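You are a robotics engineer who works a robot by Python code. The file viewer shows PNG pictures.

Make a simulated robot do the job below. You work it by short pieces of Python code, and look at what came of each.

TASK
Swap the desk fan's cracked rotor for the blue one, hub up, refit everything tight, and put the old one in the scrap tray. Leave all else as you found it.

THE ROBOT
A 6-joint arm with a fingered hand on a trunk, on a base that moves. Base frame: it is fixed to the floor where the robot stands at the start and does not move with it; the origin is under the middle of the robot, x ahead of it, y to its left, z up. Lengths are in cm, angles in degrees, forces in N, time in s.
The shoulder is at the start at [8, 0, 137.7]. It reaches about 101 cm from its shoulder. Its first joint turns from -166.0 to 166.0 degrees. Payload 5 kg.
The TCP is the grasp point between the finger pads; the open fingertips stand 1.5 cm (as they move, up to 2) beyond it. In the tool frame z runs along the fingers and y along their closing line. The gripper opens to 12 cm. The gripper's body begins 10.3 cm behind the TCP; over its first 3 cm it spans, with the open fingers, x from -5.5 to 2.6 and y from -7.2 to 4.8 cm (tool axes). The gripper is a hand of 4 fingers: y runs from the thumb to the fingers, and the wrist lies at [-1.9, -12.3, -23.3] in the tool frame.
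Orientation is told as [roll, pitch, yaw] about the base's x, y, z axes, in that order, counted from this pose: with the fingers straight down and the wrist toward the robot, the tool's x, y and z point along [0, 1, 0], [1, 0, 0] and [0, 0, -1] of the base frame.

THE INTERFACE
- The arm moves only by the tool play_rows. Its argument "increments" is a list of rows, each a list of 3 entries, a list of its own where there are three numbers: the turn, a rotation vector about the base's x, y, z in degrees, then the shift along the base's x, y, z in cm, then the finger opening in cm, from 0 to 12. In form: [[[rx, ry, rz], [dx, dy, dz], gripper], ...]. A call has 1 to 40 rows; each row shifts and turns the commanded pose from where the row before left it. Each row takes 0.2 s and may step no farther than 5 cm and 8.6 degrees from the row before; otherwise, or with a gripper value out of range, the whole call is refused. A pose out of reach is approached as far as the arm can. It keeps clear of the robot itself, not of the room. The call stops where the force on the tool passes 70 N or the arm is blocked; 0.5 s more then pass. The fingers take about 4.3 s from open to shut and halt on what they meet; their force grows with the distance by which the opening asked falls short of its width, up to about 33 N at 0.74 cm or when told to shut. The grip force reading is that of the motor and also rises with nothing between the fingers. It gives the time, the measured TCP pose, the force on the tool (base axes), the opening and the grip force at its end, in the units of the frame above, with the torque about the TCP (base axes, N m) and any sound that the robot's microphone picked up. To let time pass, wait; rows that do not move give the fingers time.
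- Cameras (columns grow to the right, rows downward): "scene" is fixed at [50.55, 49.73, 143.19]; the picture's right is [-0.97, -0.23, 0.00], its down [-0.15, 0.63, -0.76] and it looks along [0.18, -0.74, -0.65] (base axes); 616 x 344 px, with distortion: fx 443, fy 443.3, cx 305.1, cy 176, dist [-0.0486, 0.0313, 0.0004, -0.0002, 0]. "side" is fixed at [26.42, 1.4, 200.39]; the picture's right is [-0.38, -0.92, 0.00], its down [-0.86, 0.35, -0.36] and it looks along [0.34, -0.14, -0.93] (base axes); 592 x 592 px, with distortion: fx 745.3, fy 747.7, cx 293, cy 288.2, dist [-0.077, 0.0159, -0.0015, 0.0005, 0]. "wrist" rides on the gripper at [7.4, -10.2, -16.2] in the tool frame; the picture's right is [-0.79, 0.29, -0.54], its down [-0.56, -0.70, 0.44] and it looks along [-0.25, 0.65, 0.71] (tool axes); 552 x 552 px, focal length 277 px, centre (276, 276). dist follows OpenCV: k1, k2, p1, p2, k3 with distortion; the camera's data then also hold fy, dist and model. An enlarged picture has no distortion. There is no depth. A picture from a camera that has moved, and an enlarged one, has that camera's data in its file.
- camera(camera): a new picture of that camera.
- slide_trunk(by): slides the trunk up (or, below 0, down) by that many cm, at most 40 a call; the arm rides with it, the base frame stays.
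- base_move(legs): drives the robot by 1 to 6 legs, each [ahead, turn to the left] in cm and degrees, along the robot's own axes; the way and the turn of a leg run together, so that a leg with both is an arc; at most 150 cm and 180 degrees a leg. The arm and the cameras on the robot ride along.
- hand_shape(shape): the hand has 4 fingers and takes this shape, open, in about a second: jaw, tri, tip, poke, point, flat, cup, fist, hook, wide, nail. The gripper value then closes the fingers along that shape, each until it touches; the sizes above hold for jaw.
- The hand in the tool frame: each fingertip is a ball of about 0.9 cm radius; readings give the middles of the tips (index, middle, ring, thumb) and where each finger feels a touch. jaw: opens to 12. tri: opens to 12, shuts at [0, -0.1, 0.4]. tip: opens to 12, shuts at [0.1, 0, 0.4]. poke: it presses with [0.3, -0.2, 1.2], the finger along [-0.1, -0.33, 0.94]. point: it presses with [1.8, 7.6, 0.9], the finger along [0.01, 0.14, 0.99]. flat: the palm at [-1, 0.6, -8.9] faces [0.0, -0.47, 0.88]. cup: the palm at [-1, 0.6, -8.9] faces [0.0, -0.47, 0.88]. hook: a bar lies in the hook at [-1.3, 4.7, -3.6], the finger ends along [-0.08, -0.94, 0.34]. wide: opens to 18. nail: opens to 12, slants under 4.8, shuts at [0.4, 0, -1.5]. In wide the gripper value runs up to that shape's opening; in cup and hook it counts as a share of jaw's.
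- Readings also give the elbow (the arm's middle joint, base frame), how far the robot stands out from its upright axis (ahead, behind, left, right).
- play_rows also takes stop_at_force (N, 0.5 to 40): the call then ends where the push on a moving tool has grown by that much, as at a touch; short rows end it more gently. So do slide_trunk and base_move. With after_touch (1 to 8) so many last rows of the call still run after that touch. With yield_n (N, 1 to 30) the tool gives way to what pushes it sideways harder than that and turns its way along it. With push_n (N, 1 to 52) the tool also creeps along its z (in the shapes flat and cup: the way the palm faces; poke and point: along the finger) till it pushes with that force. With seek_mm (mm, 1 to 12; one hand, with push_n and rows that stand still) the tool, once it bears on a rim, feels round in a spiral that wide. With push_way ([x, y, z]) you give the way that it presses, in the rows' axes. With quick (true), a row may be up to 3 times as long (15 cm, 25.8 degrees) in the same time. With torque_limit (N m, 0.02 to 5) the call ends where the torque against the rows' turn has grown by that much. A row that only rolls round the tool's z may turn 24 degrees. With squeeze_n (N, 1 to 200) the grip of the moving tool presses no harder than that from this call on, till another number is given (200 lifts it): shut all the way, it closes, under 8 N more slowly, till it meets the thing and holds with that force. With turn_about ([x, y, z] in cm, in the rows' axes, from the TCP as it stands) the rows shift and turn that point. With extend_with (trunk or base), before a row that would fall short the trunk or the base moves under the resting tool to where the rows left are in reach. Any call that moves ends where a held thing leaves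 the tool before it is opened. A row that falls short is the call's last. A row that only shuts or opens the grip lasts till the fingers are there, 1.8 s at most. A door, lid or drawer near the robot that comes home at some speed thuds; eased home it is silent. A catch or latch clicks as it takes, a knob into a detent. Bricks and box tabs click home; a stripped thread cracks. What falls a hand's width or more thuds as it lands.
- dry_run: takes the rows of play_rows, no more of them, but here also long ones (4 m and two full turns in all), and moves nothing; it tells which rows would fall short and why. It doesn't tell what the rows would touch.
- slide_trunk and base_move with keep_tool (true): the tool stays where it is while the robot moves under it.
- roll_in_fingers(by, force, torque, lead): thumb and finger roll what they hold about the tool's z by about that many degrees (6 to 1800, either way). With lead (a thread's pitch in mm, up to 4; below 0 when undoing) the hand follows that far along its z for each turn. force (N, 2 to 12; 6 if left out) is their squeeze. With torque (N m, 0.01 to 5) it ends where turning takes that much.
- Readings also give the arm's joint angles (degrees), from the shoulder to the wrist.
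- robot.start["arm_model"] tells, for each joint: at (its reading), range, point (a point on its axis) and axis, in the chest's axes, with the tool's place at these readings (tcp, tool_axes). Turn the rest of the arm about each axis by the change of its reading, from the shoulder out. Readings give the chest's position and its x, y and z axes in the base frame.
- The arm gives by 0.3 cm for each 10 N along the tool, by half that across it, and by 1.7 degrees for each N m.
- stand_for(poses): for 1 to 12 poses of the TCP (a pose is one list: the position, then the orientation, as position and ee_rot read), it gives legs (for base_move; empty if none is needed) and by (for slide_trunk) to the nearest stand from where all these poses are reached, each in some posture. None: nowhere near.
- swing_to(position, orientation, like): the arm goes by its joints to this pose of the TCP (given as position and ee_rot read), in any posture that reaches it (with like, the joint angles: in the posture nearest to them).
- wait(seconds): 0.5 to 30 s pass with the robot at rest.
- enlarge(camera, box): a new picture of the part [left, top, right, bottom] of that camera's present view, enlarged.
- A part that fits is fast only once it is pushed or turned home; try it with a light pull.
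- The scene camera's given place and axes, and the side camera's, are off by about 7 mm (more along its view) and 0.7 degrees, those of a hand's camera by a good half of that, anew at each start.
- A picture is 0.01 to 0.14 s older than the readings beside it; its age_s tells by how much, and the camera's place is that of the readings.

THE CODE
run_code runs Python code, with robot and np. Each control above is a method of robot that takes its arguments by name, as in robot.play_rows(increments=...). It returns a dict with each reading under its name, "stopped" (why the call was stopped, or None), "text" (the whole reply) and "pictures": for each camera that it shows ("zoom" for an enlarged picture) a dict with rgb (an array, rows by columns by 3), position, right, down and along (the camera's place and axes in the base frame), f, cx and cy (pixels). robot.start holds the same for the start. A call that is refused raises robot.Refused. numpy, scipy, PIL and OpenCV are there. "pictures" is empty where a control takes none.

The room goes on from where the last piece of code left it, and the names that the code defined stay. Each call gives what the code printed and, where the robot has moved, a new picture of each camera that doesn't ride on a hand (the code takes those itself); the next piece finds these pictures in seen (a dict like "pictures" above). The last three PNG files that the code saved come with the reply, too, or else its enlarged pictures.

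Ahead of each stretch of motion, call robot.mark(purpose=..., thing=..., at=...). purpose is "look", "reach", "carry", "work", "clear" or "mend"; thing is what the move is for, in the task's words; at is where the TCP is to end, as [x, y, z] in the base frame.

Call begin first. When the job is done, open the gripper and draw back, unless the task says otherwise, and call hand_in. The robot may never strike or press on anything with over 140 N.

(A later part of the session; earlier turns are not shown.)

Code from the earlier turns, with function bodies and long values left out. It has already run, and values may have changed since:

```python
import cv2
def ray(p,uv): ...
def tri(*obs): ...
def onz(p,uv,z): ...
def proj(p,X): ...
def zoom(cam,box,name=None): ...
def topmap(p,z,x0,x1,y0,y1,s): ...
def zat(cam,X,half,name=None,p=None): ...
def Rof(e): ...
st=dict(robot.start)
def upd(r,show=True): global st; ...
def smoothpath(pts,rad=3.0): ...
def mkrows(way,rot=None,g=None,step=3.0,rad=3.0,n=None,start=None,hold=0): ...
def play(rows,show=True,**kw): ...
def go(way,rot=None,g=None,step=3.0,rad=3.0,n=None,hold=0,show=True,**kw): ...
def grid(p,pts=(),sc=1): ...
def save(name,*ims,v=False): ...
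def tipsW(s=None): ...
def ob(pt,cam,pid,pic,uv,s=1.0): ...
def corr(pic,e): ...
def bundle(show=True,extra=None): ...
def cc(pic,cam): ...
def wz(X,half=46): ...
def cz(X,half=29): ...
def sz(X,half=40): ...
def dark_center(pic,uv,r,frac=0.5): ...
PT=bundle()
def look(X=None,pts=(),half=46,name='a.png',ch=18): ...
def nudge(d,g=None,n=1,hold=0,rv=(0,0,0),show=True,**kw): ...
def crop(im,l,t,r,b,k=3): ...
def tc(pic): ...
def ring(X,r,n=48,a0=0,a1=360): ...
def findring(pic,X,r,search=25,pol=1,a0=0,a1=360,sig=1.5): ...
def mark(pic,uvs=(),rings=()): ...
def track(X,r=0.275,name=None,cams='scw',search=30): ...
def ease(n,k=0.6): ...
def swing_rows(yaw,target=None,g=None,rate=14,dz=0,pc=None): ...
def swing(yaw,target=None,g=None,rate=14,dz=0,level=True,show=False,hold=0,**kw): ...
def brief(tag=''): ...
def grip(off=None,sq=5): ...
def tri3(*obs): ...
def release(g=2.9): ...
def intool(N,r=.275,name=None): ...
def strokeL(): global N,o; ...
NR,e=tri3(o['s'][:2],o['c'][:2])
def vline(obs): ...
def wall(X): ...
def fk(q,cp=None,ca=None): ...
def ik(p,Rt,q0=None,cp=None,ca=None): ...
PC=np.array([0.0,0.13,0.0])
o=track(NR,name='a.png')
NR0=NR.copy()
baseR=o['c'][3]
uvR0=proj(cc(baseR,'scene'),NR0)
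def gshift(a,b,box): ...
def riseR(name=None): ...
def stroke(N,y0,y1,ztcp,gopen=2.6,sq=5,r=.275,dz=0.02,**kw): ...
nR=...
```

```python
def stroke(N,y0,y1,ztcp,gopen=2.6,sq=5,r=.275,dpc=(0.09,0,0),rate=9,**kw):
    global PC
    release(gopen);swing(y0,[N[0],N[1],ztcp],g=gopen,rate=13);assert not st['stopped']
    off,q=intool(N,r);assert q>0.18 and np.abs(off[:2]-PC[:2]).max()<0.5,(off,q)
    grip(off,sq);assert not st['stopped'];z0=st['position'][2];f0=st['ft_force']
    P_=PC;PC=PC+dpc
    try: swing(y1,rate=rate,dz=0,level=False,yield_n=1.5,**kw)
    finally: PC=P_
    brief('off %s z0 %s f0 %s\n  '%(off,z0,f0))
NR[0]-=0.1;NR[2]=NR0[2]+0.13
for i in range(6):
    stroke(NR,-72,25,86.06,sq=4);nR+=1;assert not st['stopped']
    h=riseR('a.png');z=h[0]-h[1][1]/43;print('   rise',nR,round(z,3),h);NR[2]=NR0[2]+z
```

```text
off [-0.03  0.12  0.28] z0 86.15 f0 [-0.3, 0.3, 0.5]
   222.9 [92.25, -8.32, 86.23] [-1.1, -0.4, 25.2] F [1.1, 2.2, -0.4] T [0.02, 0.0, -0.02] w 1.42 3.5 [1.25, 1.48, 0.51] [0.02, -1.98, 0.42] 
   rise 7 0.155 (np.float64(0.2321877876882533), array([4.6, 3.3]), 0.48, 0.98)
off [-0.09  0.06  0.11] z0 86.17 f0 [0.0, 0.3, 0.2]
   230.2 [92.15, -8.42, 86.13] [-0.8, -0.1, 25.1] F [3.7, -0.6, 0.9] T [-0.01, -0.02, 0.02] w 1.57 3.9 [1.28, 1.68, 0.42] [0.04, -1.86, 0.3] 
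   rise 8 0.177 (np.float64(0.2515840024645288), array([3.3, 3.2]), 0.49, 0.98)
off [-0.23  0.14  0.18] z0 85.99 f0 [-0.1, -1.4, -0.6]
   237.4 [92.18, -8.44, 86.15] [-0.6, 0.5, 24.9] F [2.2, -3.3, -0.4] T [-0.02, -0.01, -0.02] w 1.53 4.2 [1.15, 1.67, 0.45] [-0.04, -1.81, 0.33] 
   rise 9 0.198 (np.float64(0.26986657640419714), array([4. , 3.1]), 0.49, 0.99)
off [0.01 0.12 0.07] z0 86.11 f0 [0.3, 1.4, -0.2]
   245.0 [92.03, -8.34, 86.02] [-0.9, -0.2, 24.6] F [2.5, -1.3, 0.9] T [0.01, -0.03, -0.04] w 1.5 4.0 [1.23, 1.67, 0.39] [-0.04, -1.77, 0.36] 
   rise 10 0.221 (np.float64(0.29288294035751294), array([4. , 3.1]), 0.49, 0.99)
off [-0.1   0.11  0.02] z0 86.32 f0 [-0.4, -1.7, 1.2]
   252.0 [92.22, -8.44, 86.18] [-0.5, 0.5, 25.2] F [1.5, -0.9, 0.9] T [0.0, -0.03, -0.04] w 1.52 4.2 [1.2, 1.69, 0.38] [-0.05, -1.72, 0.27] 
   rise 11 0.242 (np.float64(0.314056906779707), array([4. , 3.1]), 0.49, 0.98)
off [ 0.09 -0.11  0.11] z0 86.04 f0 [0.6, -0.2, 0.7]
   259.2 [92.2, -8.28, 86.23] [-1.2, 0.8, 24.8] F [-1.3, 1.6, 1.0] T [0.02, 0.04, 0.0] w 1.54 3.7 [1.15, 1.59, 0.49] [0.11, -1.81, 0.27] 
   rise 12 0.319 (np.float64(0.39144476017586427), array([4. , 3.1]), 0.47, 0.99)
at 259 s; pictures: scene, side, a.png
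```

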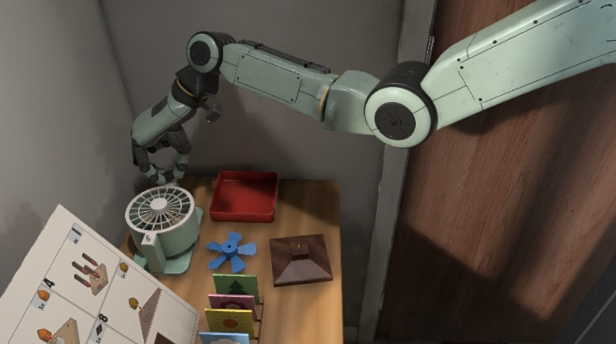

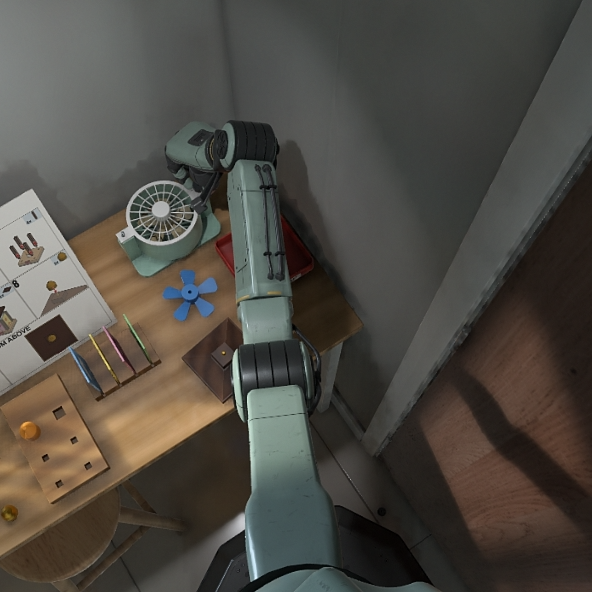

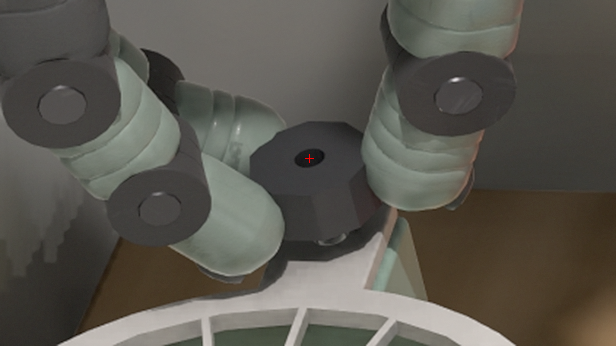

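```python
print(st['text'])
X=np.array(st['position'])-[0,0,.6]
w=wz(X);c=cz(X,16);s=sz(X,25)
save('a.png',crop(grid(w),100,100,450,450,2.5),crop(grid(c),160,50,460,340,3));save('b.png',grid(s))
```

```text
t: 259.2
position: [92.2, -8.28, 86.23]
ee_rot: [-1.2, 0.8, 24.8]
ft_force: [-1.3, 1.6, 1.0]
wrist_torque: [0.02, 0.04, 0.0]
width: 1.54
grasp_force: 3.7
shape: tri
fingertips: [[1.15, 1.59, 0.49], [-1.13, 1.46, 0.39], [-3.36, -0.69, -7.39], [0.11, -1.81, 0.27]]
touch: [[0.69, 0.97, 0.57], [-0.71, 0.95, 0.43], -, [0.04, -0.94, 0.33]]
joint angles: [26.7, 41.2, 0.0, 55.4, 23.5, -68.6, -44.2]
elbow: [48.94, -5.51, 109.67]
joints allow a turn about the tool's z of: [110.0, -20.0]
trunk travel left (down, up): [-65.6, 18.4]
robot x, y, heading: [12.6, 1.36, 11.1]
stands out: [83.2, 29.6, 33.8, 34.6]
chest position: [12.59, 1.22, 137.51]
chest axes: [[0.9817, 0.1907, -0.0001], [-0.1907, 0.9817, 0.0001], [0.0001, 0.0, 1.0]]
at 259 s; pictures: a.png, b.png
```

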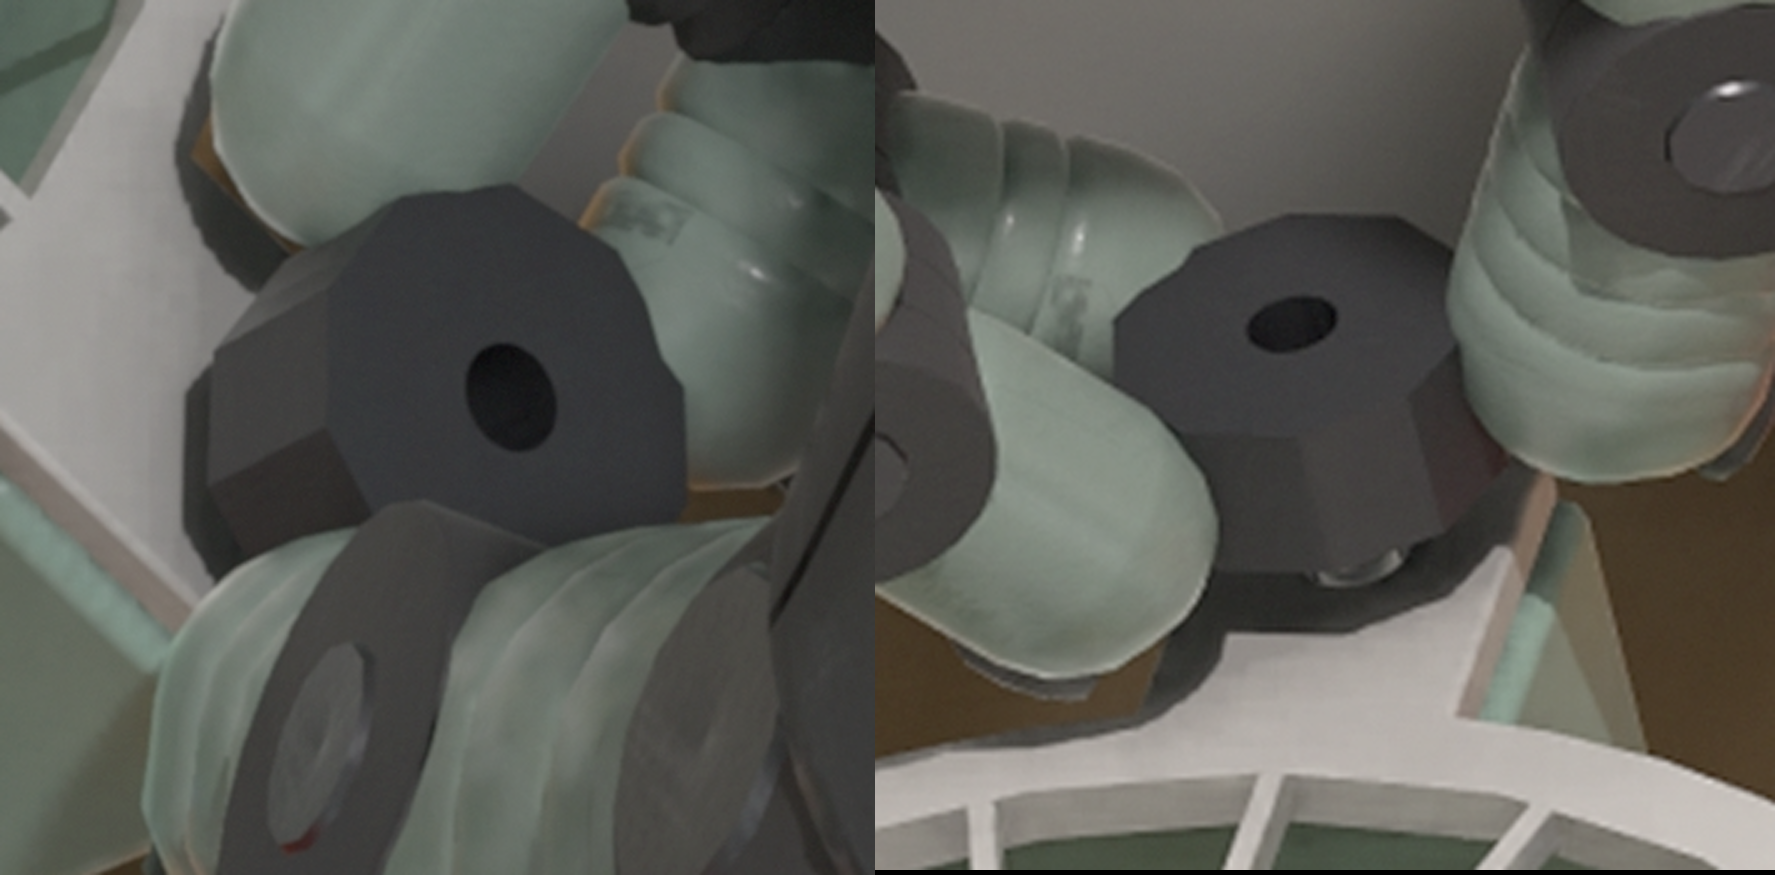

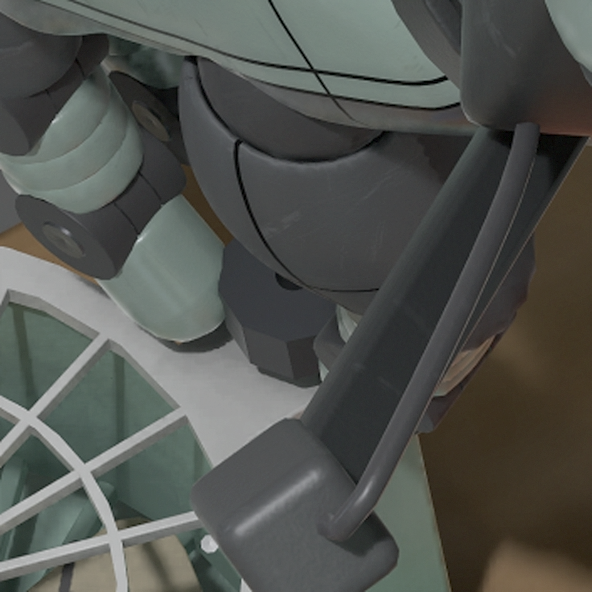

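```python
robot.mark(purpose='carry',thing="fan guard's right thumb nut",at=[65.8,-16,76.5])
NR[2]=NR0[2]+0.25
release(2.4);swing(20,[NR[0],NR[1],85.92],g=2.4,rate=13);brief()
off,q=intool(NR);print(off,q);grip(off,3.5);print(st['text'])
def near(name='a.png',X=None):
    X=np.array(st['position'])-[0,0,.6] if X is None else X
    w=zoom('wrist',[215,285,307,377]);c=cz(X,16)
    save(name,crop(grid(w),80,80,480,480,2),crop(grid(c),140,30,480,346,2.5));return w,c
w,c=near()
```

```text
261.4 [92.06, -8.19, 85.89] [-0.2, -0.2, 20.0] F [0.1, -0.1, 0.3] T [-0.02, -0.01, 0.02] w 2.41 0.0 [1.18, 2.16, 0.42] [0.03, -2.26, 0.44] 
[-0.04  0.14 -0.14] 0.44786015914151706
t: 262.7
position: [92.08, -8.21, 85.91]
ee_rot: [-0.3, -0.2, 20.0]
ft_force: [0.6, 0.6, 0.3]
mean force: [0.28, -0.04, 0.22]
wrist_torque: [-0.01, 0.02, 0.01]
width: 1.44
grasp_force: 3.1
shape: tri
fingertips: [[1.23, 1.72, 0.55], [-1.09, 1.59, 0.37], [-3.27, -0.82, -7.02], [0.01, -1.69, 0.32]]
touch: [[0.55, 1.14, 0.55], [-0.57, 1.0, 0.39], -, [-0.04, -0.86, 0.35]]
joint angles: [26.6, 39.5, 0.0, 57.9, 22.4, -67.2, -39.0]
elbow: [47.97, -4.93, 108.77]
joints allow a turn about the tool's z of: [100.0, -30.0]
trunk travel left (down, up): [-65.6, 18.4]
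robot x, y, heading: [12.6, 1.36, 11.1]
stands out: [83.0, 29.6, 33.8, 34.0]
chest position: [12.59, 1.21, 137.51]
chest axes: [[0.9817, 0.1906, 0.0], [-0.1906, 0.9817, 0.0001], [0.0001, -0.0001, 1.0]]
at 263 s; pictures: scene, side, a.png
```

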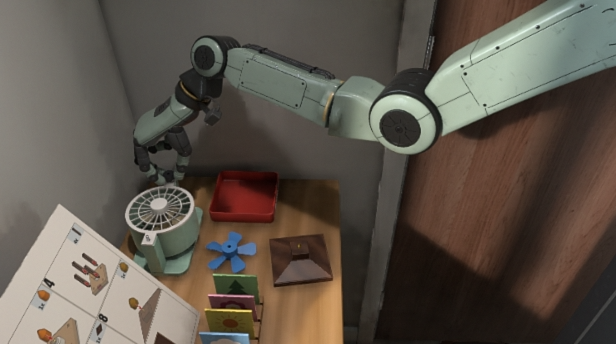

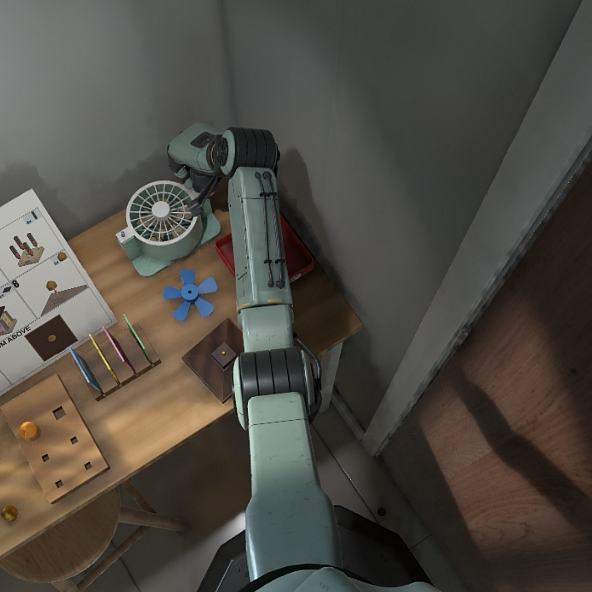

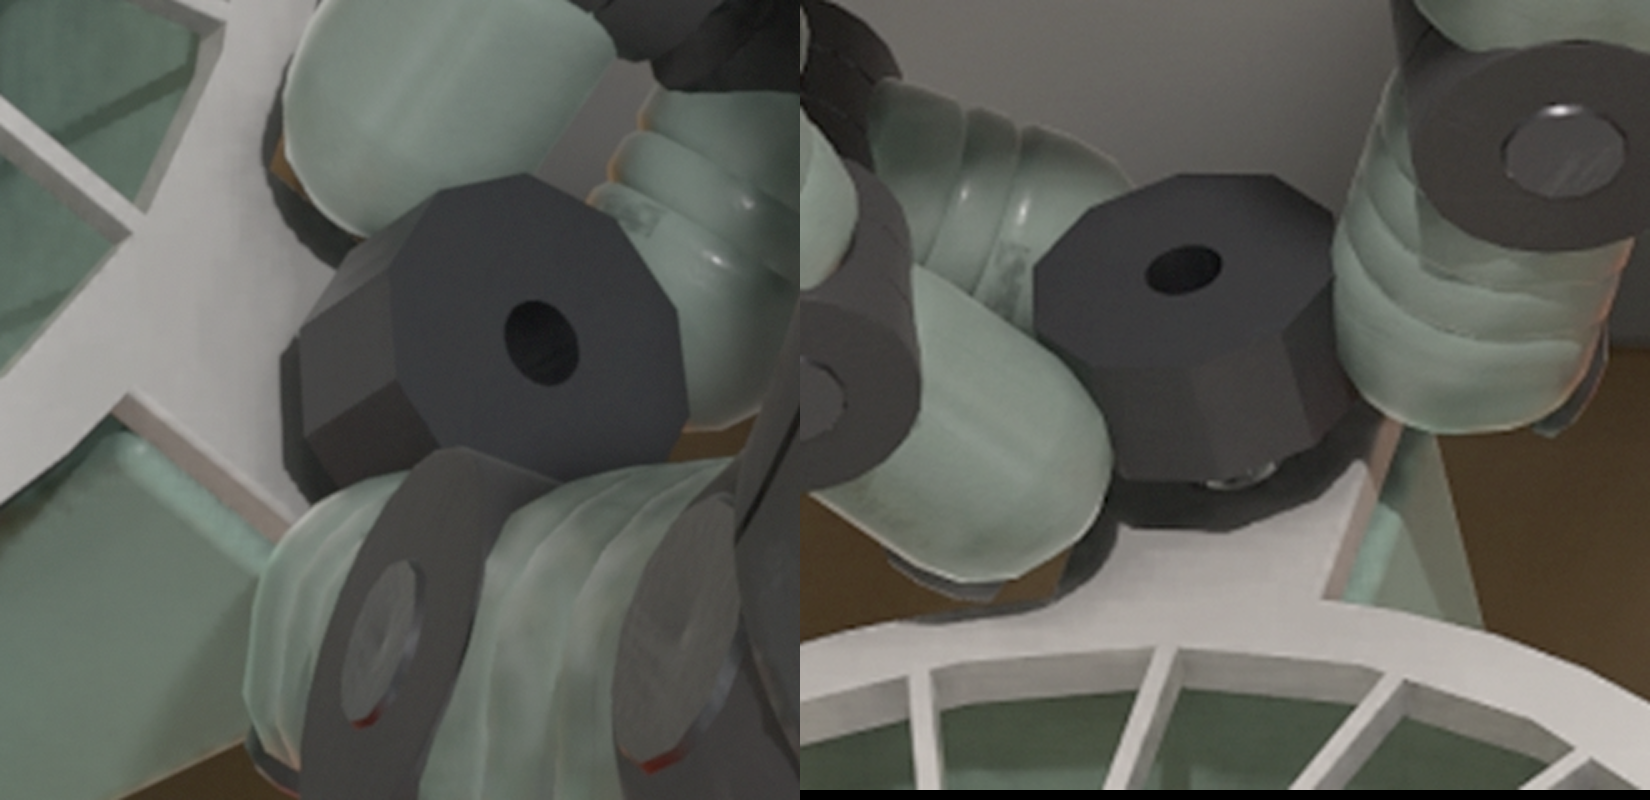

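```python
def inhand(z=-0.15,r=.275,guess=(0,0.2),search=30):
    w=zoom('wrist',[215,285,307,377]);p=tc(w);uv,q=findring(p,[guess[0],guess[1],z],r,search);return onz(p,uv,z),uv.round(1),round(q,2)
print(inhand())
nudge([0,0,0.5],n=2,show=False,stop_at_force=3);brief();print(inhand())
if not st['stopped']:
    nudge([0,0,1.0],n=3,show=False,stop_at_force=3);brief();print(inhand())
w,c=near()
```

```text
(array([-0.04,  0.25, -0.15]), array([350.6, 251.2]), 0.44)
 263.5 [92.09, -8.28, 86.4] [-0.3, -0.3, 20.0] F [-0.3, 0.6, 0.8] T [-0.01, 0.04, -0.01] w 1.43 3.3 [1.23, 1.72, 0.55] [0.01, -1.69, 0.32] 
(array([-0.04,  0.24, -0.15]), array([350.5, 251.8]), 0.48)
 264.5 [92.11, -8.27, 87.29] [-0.3, -0.2, 20.0] F [-0.1, -0.3, 0.0] T [-0.01, -0.01, 0.03] w 1.45 2.7 [1.23, 1.72, 0.55] [0.13, -1.7, 0.37] 
(array([ 0.02,  0.23, -0.15]), array([346.3, 250.6]), 0.48)
at 265 s; pictures: scene, side, a.png
```

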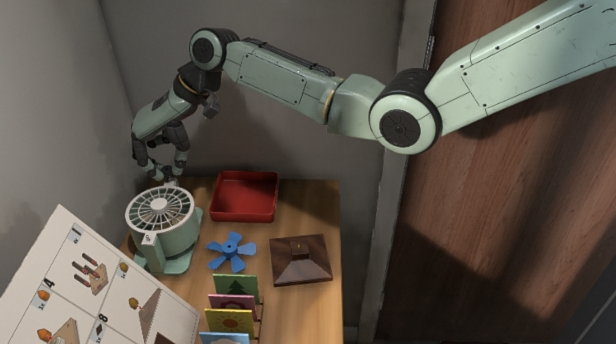

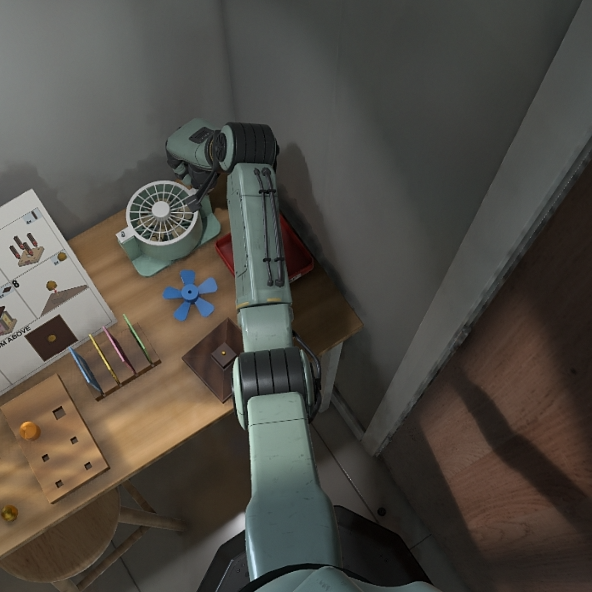

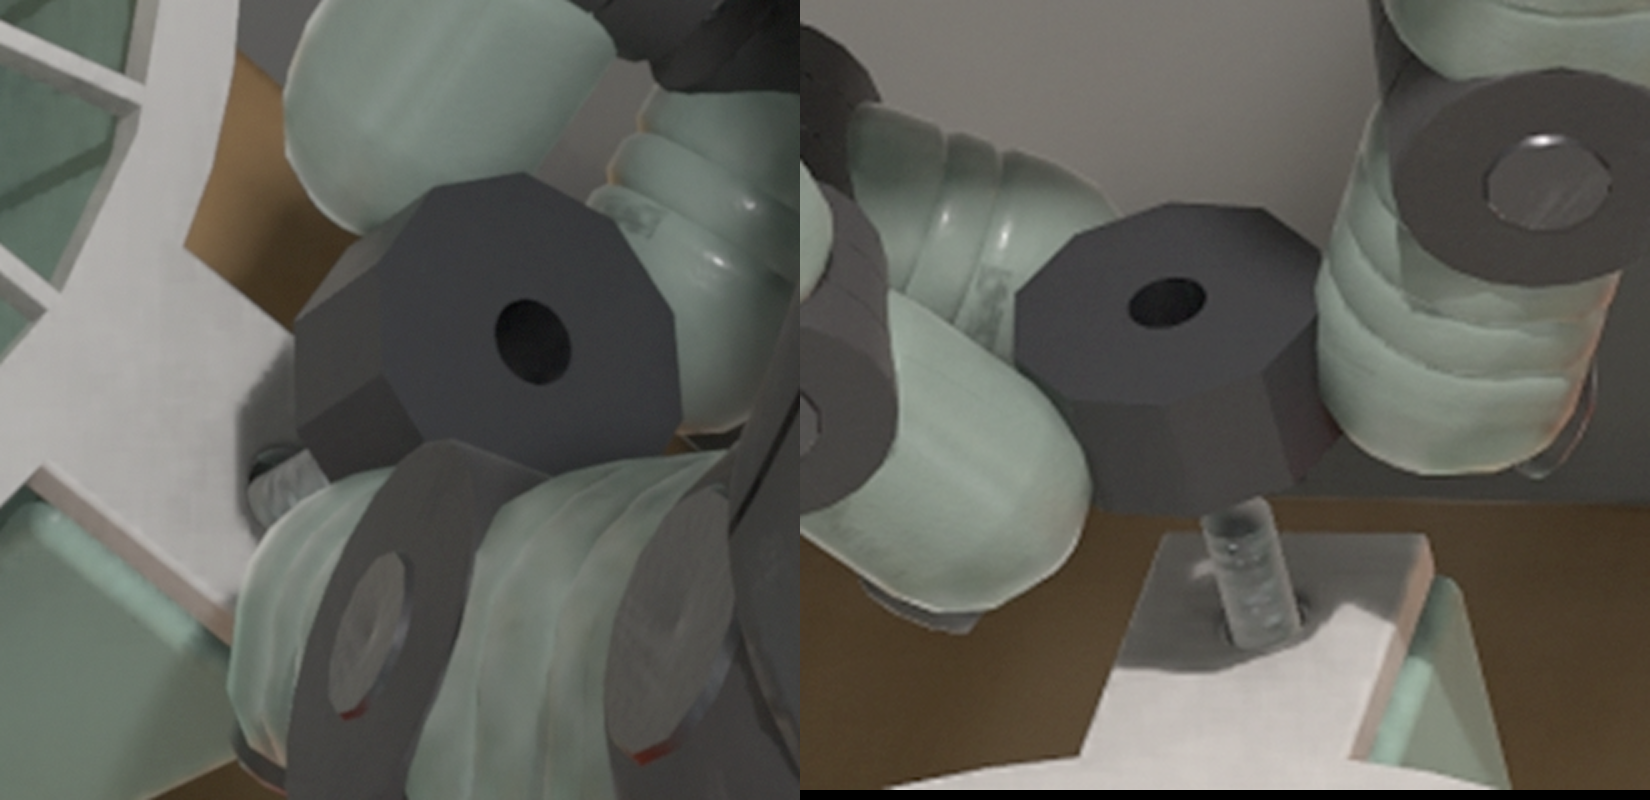

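```python
go([[86,-11.5,87.8],[77.5,-15.5,81]],rot=[0,0,8],step=2.5,show=False);brief();h=inhand();print(h)
assert not st['stopped'] and h[2]>0.25 and np.abs(h[1]-[346.3,250.6]).max()<8
go([[66.3,-17.3,80.3],[66,-17.4,77.0]],rot=[0,0,8],step=2.0,rad=2,show=False);brief();print(inhand())
assert not st['stopped']
nudge([0,0,-1.0],n=10,show=False,stop_at_force=1.5);print(st['text']);print(inhand())
w,c=near()
```

```text
267.0 [77.35, -15.43, 81.1] [0.1, -0.1, 8.0] F [-0.2, -0.6, 0.1] T [0.05, 0.02, -0.01] w 1.33 3.0 [1.17, 1.51, 0.52] [-0.07, -1.67, 0.41] 
(array([-0.02,  0.19, -0.15]), array([348.3, 255. ]), 0.52)
 269.3 [66.32, -17.43, 76.77] [0.1, 0.3, 8.1] F [-0.4, 0.1, -0.5] T [0.01, -0.01, -0.04] w 1.33 3.2 [1.17, 1.51, 0.52] [-0.07, -1.67, 0.41] 
(array([-0.03,  0.19, -0.15]), array([348.5, 255. ]), 0.54)
t: 271.1
position: [66.18, -17.47, 76.54]
ee_rot: [0.0, 0.2, 8.1]
ft_force: [0.0, 0.1, -0.6]
wrist_torque: [-0.02, 0.01, 0.0]
width: 1.33
grasp_force: 3.3
shape: tri
fingertips: [[1.17, 1.51, 0.52], [-1.09, 1.59, 0.37], [-3.36, -0.69, -7.31], [-0.07, -1.67, 0.41]]
touch: [[0.61, 1.1, 0.54], [-0.63, 1.0, 0.36], -, [-0.05, -1.05, 0.47]]
joint angles: [46.0, 5.0, 0.0, 95.7, 25.2, -73.7, -44.4]
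elbow: [26.48, -1.61, 97.53]
joints allow a turn about the tool's z of: [150.0, -120.0]
trunk travel left (down, up): [-65.6, 18.4]
robot x, y, heading: [12.6, 1.36, 11.1]
stands out: [55.5, 29.6, 33.8, 35.6]
chest position: [12.58, 1.21, 137.51]
chest axes: [[0.9817, 0.1906, 0.0], [-0.1906, 0.9817, 0.0001], [0.0, -0.0001, 1.0]]
stopped in row 7: the force on the tool changed by as much as was asked; the commanded pose now lies on the row's line, as far along as the tool got
(array([-0.02,  0.2 , -0.15]), array([348.6, 253.9]), 0.54)
at 271 s; pictures: scene, side, a.png
```

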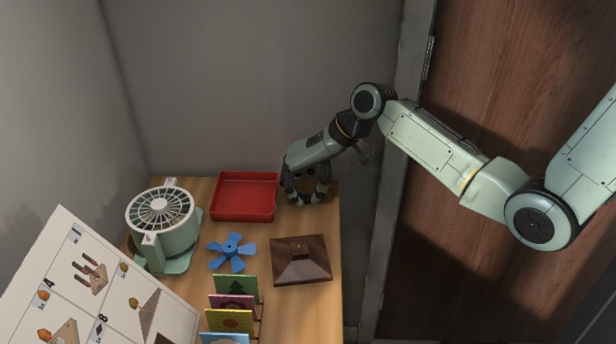

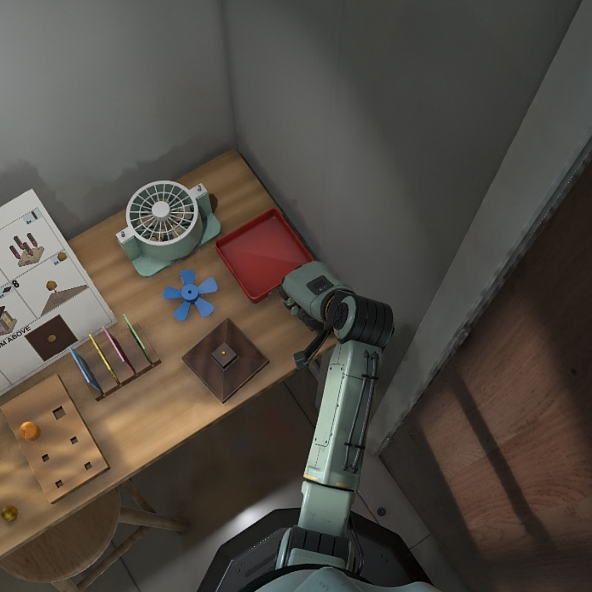

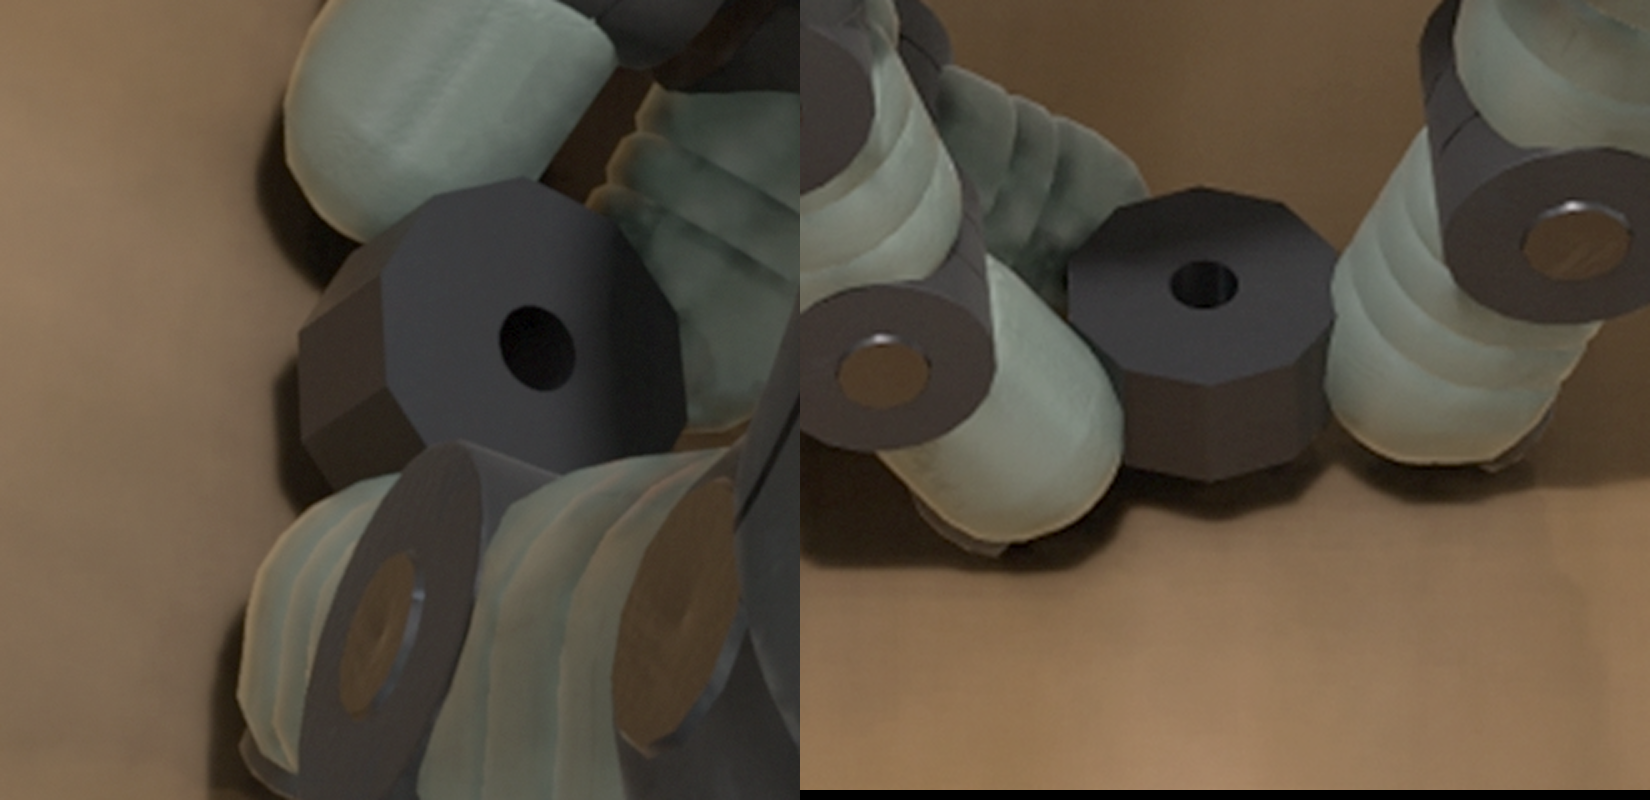

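```python
robot.mark(purpose='clear',thing="fan guard's right thumb nut",at=[66.2,-17.4,81])
parkR=dict(st);release(2.8);brief();print(inhand(z=0.1))
robot.mark(purpose='reach',thing="fan guard",at=[90.6,-0.7,85.9])
go([[66.2,-17.4,82],[74,-12,89]],rot=[0,0,11],g=4.2,step=3.5,show=False);brief()
sG=sz([90.6,-0.7,84.5],58);cG=cz([90.6,-0.7,84.5],38);cK=cz([90.6,-0.7,85],14);sK=sz([90.6,-0.7,85],22);wK=wz([90.6,-0.7,85])
save('a.png',grid(sG),grid(cG));save('b.png',grid(sK),grid(cK),grid(wK))
```

```text
272.6 [66.18, -17.48, 76.52] [0.0, 0.2, 8.1] F [0.18, 0.01, 0.35] T [-0.03, 0.03, 0.01] w 2.88 0.0 [1.24, 2.31, 0.51] [0.06, -2.51, 0.45] 
(array([-0.  ,  0.16,  0.1 ]), array([335.7, 261.8]), 0.54)
 274.5 [73.97, -11.95, 88.89] [0.0, 0.2, 10.5] F [0.0, 0.2, 0.7] T [0.05, 0.01, 0.03] w 4.01 0.1 [1.18, 3.0, 0.54] [0.07, -3.02, 0.41]
at 275 s; pictures: scene, side, a.png, b.png
```

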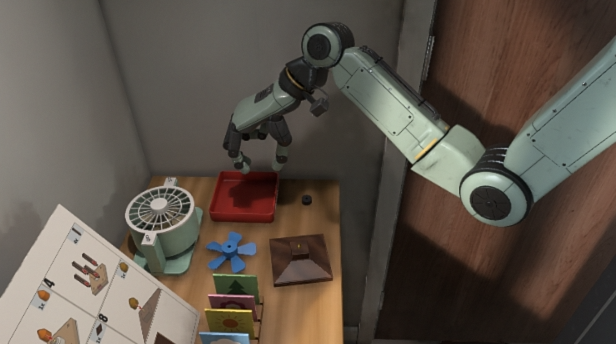

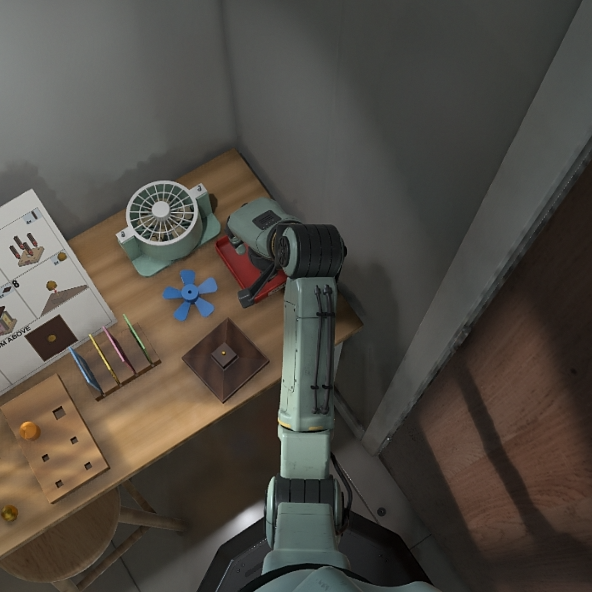

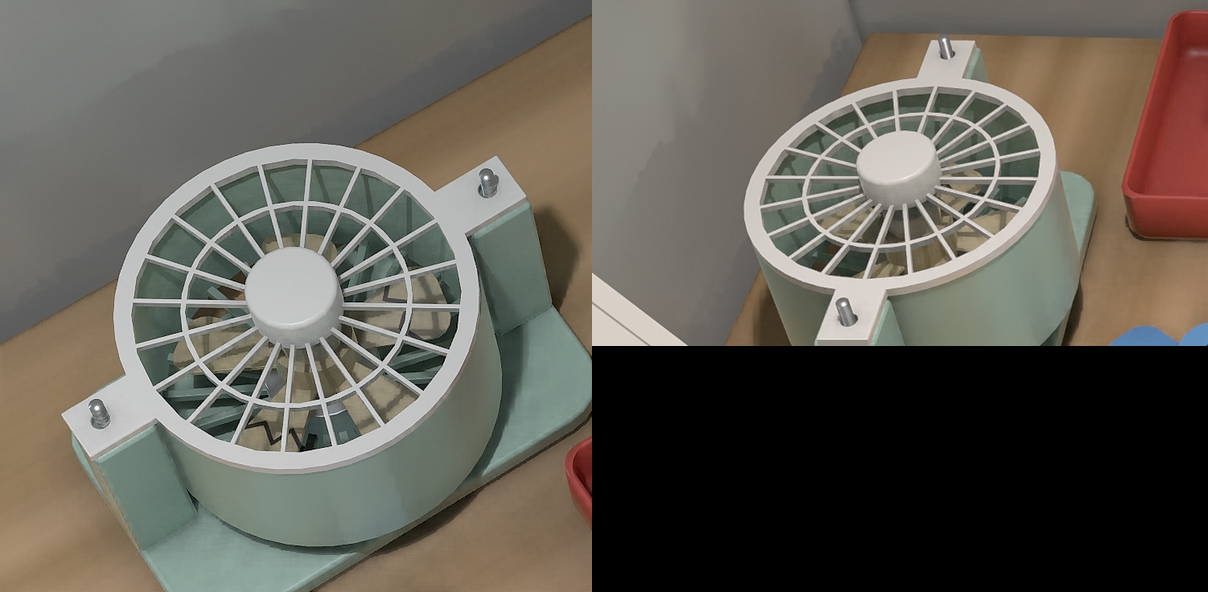

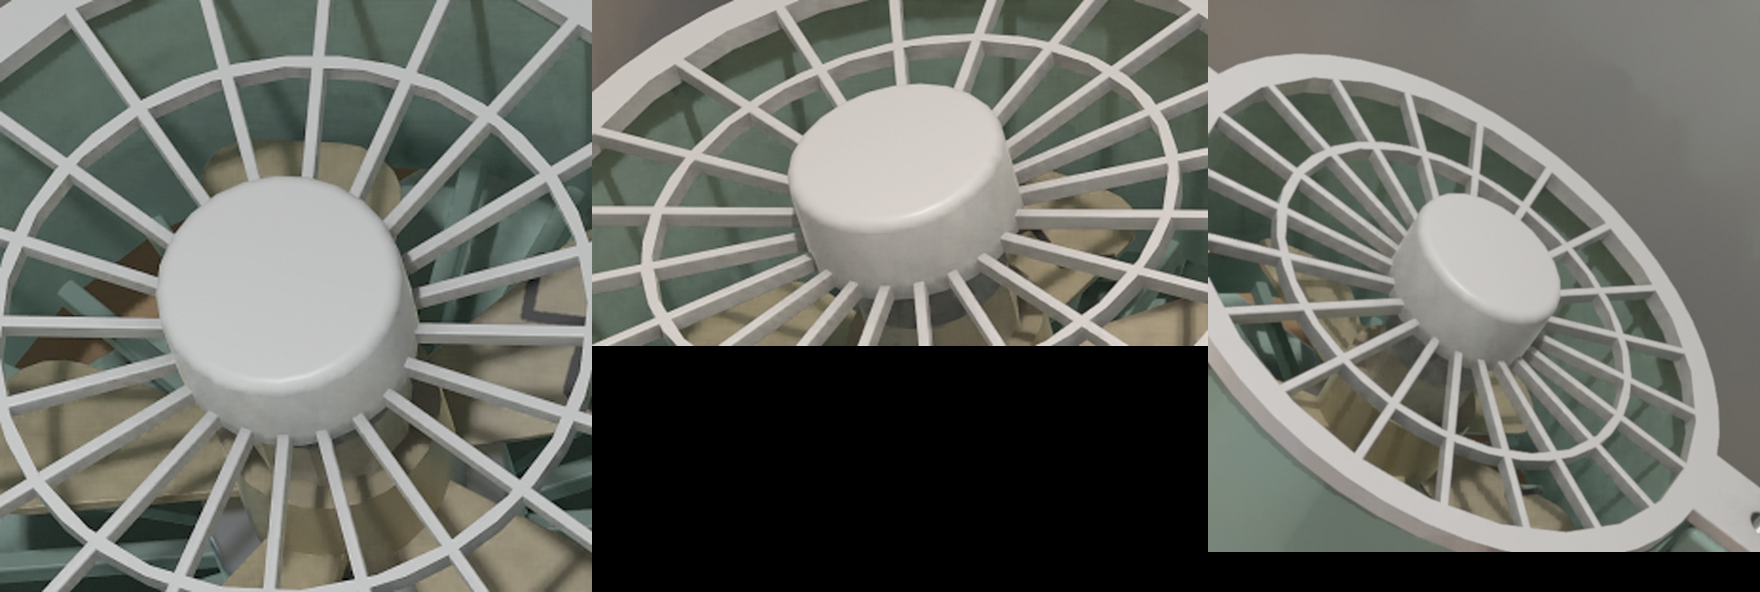

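```python
XL=np.array([88.87,6.96,84.6]);XR=np.array([92.25,-8.25,84.6])
eL_s=sz(XL,18);eR_s=sz(XR,18);eL_c=cz(XL,12);eR_c=cz(XR,12);eL_w=wz(XL);eR_w=wz(XR);P5=dict(st)
save('a.png',grid(eL_s),grid(eR_s));save('b.png',grid(eL_c),grid(eR_c));save('c.png',crop(grid(eL_w),176,176,376,376),crop(grid(eR_w),176,176,376,376))
print(tri((cc(sK,'side'),(279,284)),(cc(cK,'scene'),(305,153)),(cc(wK,'wrist'),(281,255))))
wB5=wz(PT['B']);uv,q=findring(cc(wB5,'wrist'),PT['B'],0.32);print(uv,q,proj(cc(wB5,'wrist'),PT['B']))
```

```text
(array([90.44, -0.57, 85.59]), [0.03, 0.02, 0.02])
[282.69635608 268.10452526] 0.5511991726837094 [277.99635608 273.50452526]
at 275 s; pictures: a.png, b.png, c.png
```

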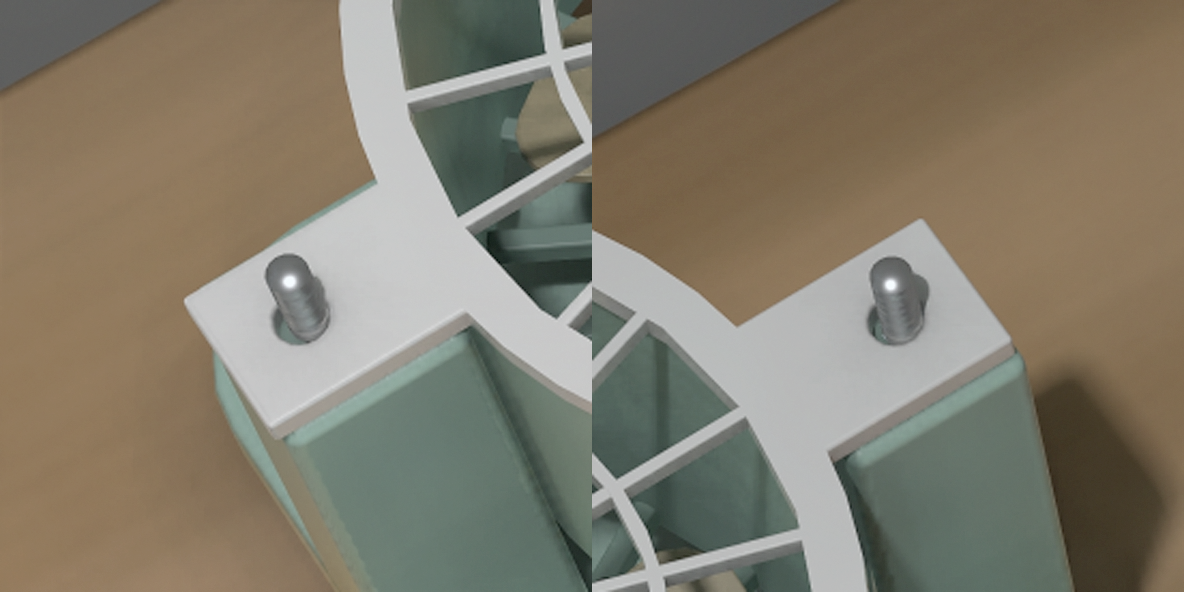

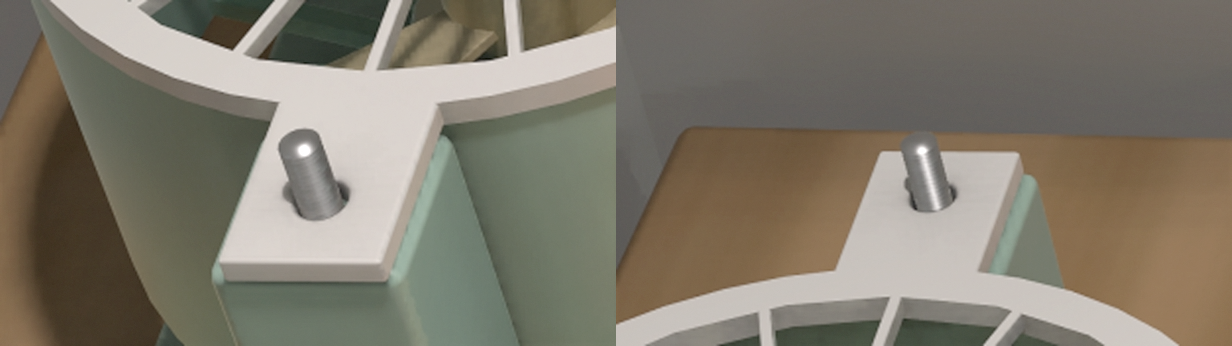

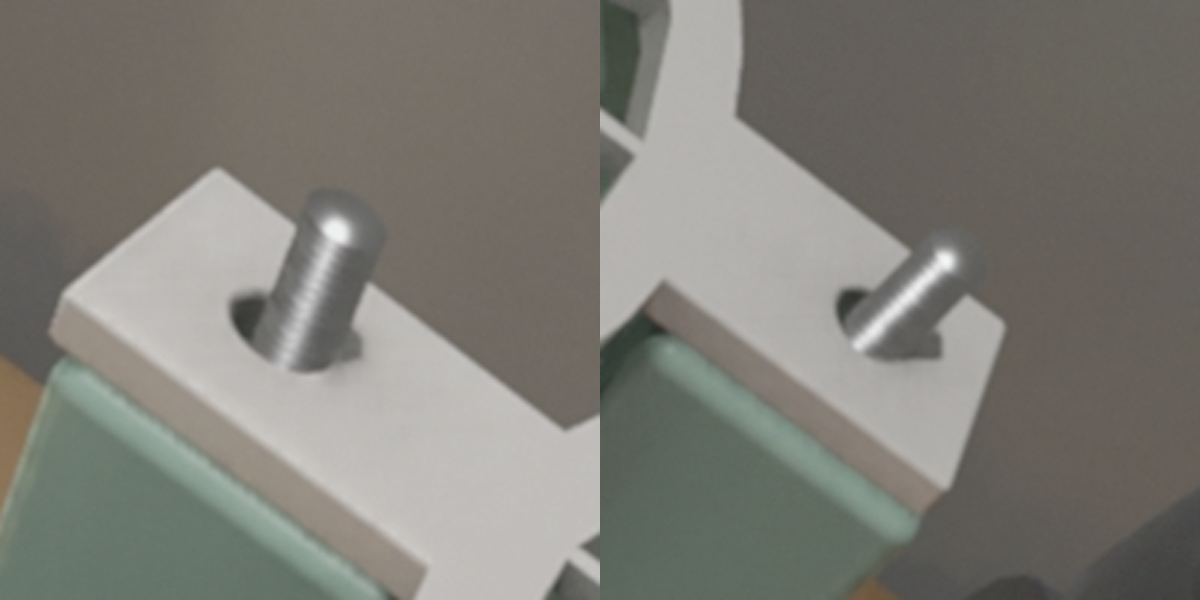

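```python
E={'gLf':((274,428),(386,263),(62,296)),'gLb':((184,300),(220,263),(218,167)),'gLfi':((467,312),(438,104),(428,565)),'gLbi':((377,182),(279,102),(566,431)),'sL':((287,273),(299,143),(343,220)),
'gRf':((420,339),(403,153),(350,488)),'gRb':((330,219),(265,152),(406,323)),'gRfi':((237,451),(362,272),(66,280)),'gRbi':((146,326),(220,271),(137,117)),'sR':((298,275),(302,143),(354,257))}
for n,(a,b,c) in E.items():
    s_,c_,w_=(eL_s,eL_c,eL_w) if 'L' in n else (eR_s,eR_c,eR_w);k=2 if n[0]=='s' else 1
    ob(n,'side',0,s_,a,2*k);ob(n,'scene',0,c_,b,1.5*k);ob(n,'wrist',5,w_,175.7+np.array(c)/3,1*k)
ob('B','wrist',5,wB5,uv)
PTn=bundle(extra=lambda D:[(D['gLf'][2]-D['gRb'][2])/.03,(D['gLb'][2]-D['gRf'][2])/.03,(D['R2'][2]-D['R'][2])/.02])
print(tri((cc(sK,'side'),(279,284)),(cc(cK,'scene'),(305,153)),(cc(wK,'wrist'),(281,255))))
Gc=np.mean([PTn[n] for n in E if n[0]=='g'],0);print(Gc)
rs=[(Gc+[0,0,h],1.5) for h in (0,1.0)]+[(Gc+[0,0,1.2],1.3)]
save('a.png',mark(cc(sK,'side'),rings=rs),mark(cc(cK,'scene'),rings=rs))
```

```text
cost 26.8 n 73
side [ 0.22 -0.37  0.19  0.02  0.05 -0.17] [0.37 0.35 0.25 0.15 0.16 0.12]
scene [ 0.23  0.69  0.15 -0.47 -0.11  0.34] [0.19 0.13 0.17 0.09 0.14 0.12]
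wrist [ 0.2   0.14 -0.6  -0.16  0.08 -0.15] [0.05 0.06 0.09 0.11 0.1  0.1 ]
B [77.51 -0.27 77.31] [0.05 0.05 0.08]
K [90.78 -0.69 85.51] [0.11 0.08 0.13]
L [89.32  6.95 85.84] [0.05 0.05 0.08]
R [92.33 -8.32 85.84] [0.05 0.05 0.08]
R2 [92.34 -8.22 85.84] [0.05 0.05 0.08]
eL1 [88.08  7.75 84.29] [0.06 0.05 0.09]
eL2 [90.1   8.09 84.3 ] [0.08 0.06 0.12]
gLb [89.56  8.2  84.3 ] [0.05 0.05 0.08]
gLbi [90.13  5.7  84.33] [0.05 0.05 0.08]
gLf [87.6   7.74 84.3 ] [0.05 0.05 0.08]
gLfi [88.18  5.27 84.31] [0.05 0.05 0.08]
gRb [93.4  -8.91 84.3 ] [0.06 0.05 0.08]
gRbi [92.85 -6.44 84.3 ] [0.06 0.05 0.09]
gRf [91.49 -9.35 84.29] [0.06 0.05 0.08]
gRfi [90.91 -6.88 84.29] [0.06 0.05 0.09]
pin [64.02 -1.84 79.79] [0.07 0.07 0.13]
sL [88.92  6.96 85.24] [0.06 0.05 0.09]
sR [92.3  -8.25 85.2 ] [0.07 0.06 0.1 ]
sh [90.7  17.23 98.84] [0.07 0.06 0.08]
tc [ 60.97 -26.87  74.71] [0.12 0.15 0.21]
  resid eL1 wrist 2 [ 2.4 -0.5]
  resid eL1 side 0 [-0.3  2.3]
(array([90.46, -0.56, 85.6 ]), [0.02, 0.01, 0.02])
[90.51494734 -0.58265582 84.30160915]
at 275 s; pictures: a.png
```

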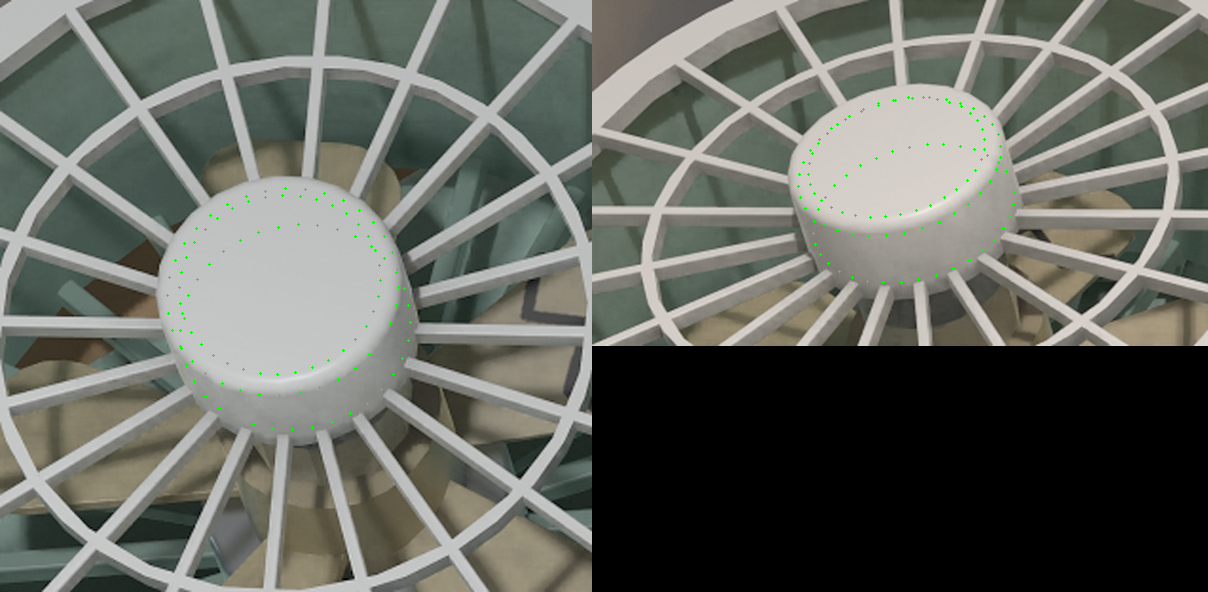

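```python
GY=12.7
tgt=Gc-Rof([0,0,GY])@PC
go([[88,-1.8,90.5],[tgt[0],tgt[1],88.5],[tgt[0],tgt[1],86.3]],rot=[0,0,GY],g=4.2,step=3,rad=[2,1],show=False);brief()
def knob_in_tool(z,name=None,guess=(0,0.13)):
    w=zoom('wrist',[215,285,307,377]);p=tc(w);uv,q=findring(p,[guess[0],guess[1],z+0.15],1.56,25,pol=-1,a0=80,a1=200)
    X=onz(p,uv,z+0.15)
    if name: save(name,mark(p,rings=[(X,1.56),(X+[0,0,1.15],1.6)]))
    return X,round(q,2)
print(knob_in_tool(st['position'][2]-85.6,'b.png'));w,c=near()
```

```text
277.1 [90.36, -0.79, 86.48] [-0.2, 0.1, 13.2] F [-0.3, -0.6, -0.6] T [0.01, 0.03, -0.01] w 4.01 0.0 [1.18, 3.0, 0.54] [0.07, -3.02, 0.41] 
(array([0.07, 0.19, 1.03]), 0.44)
at 277 s; pictures: scene, side, b.png, a.png
```

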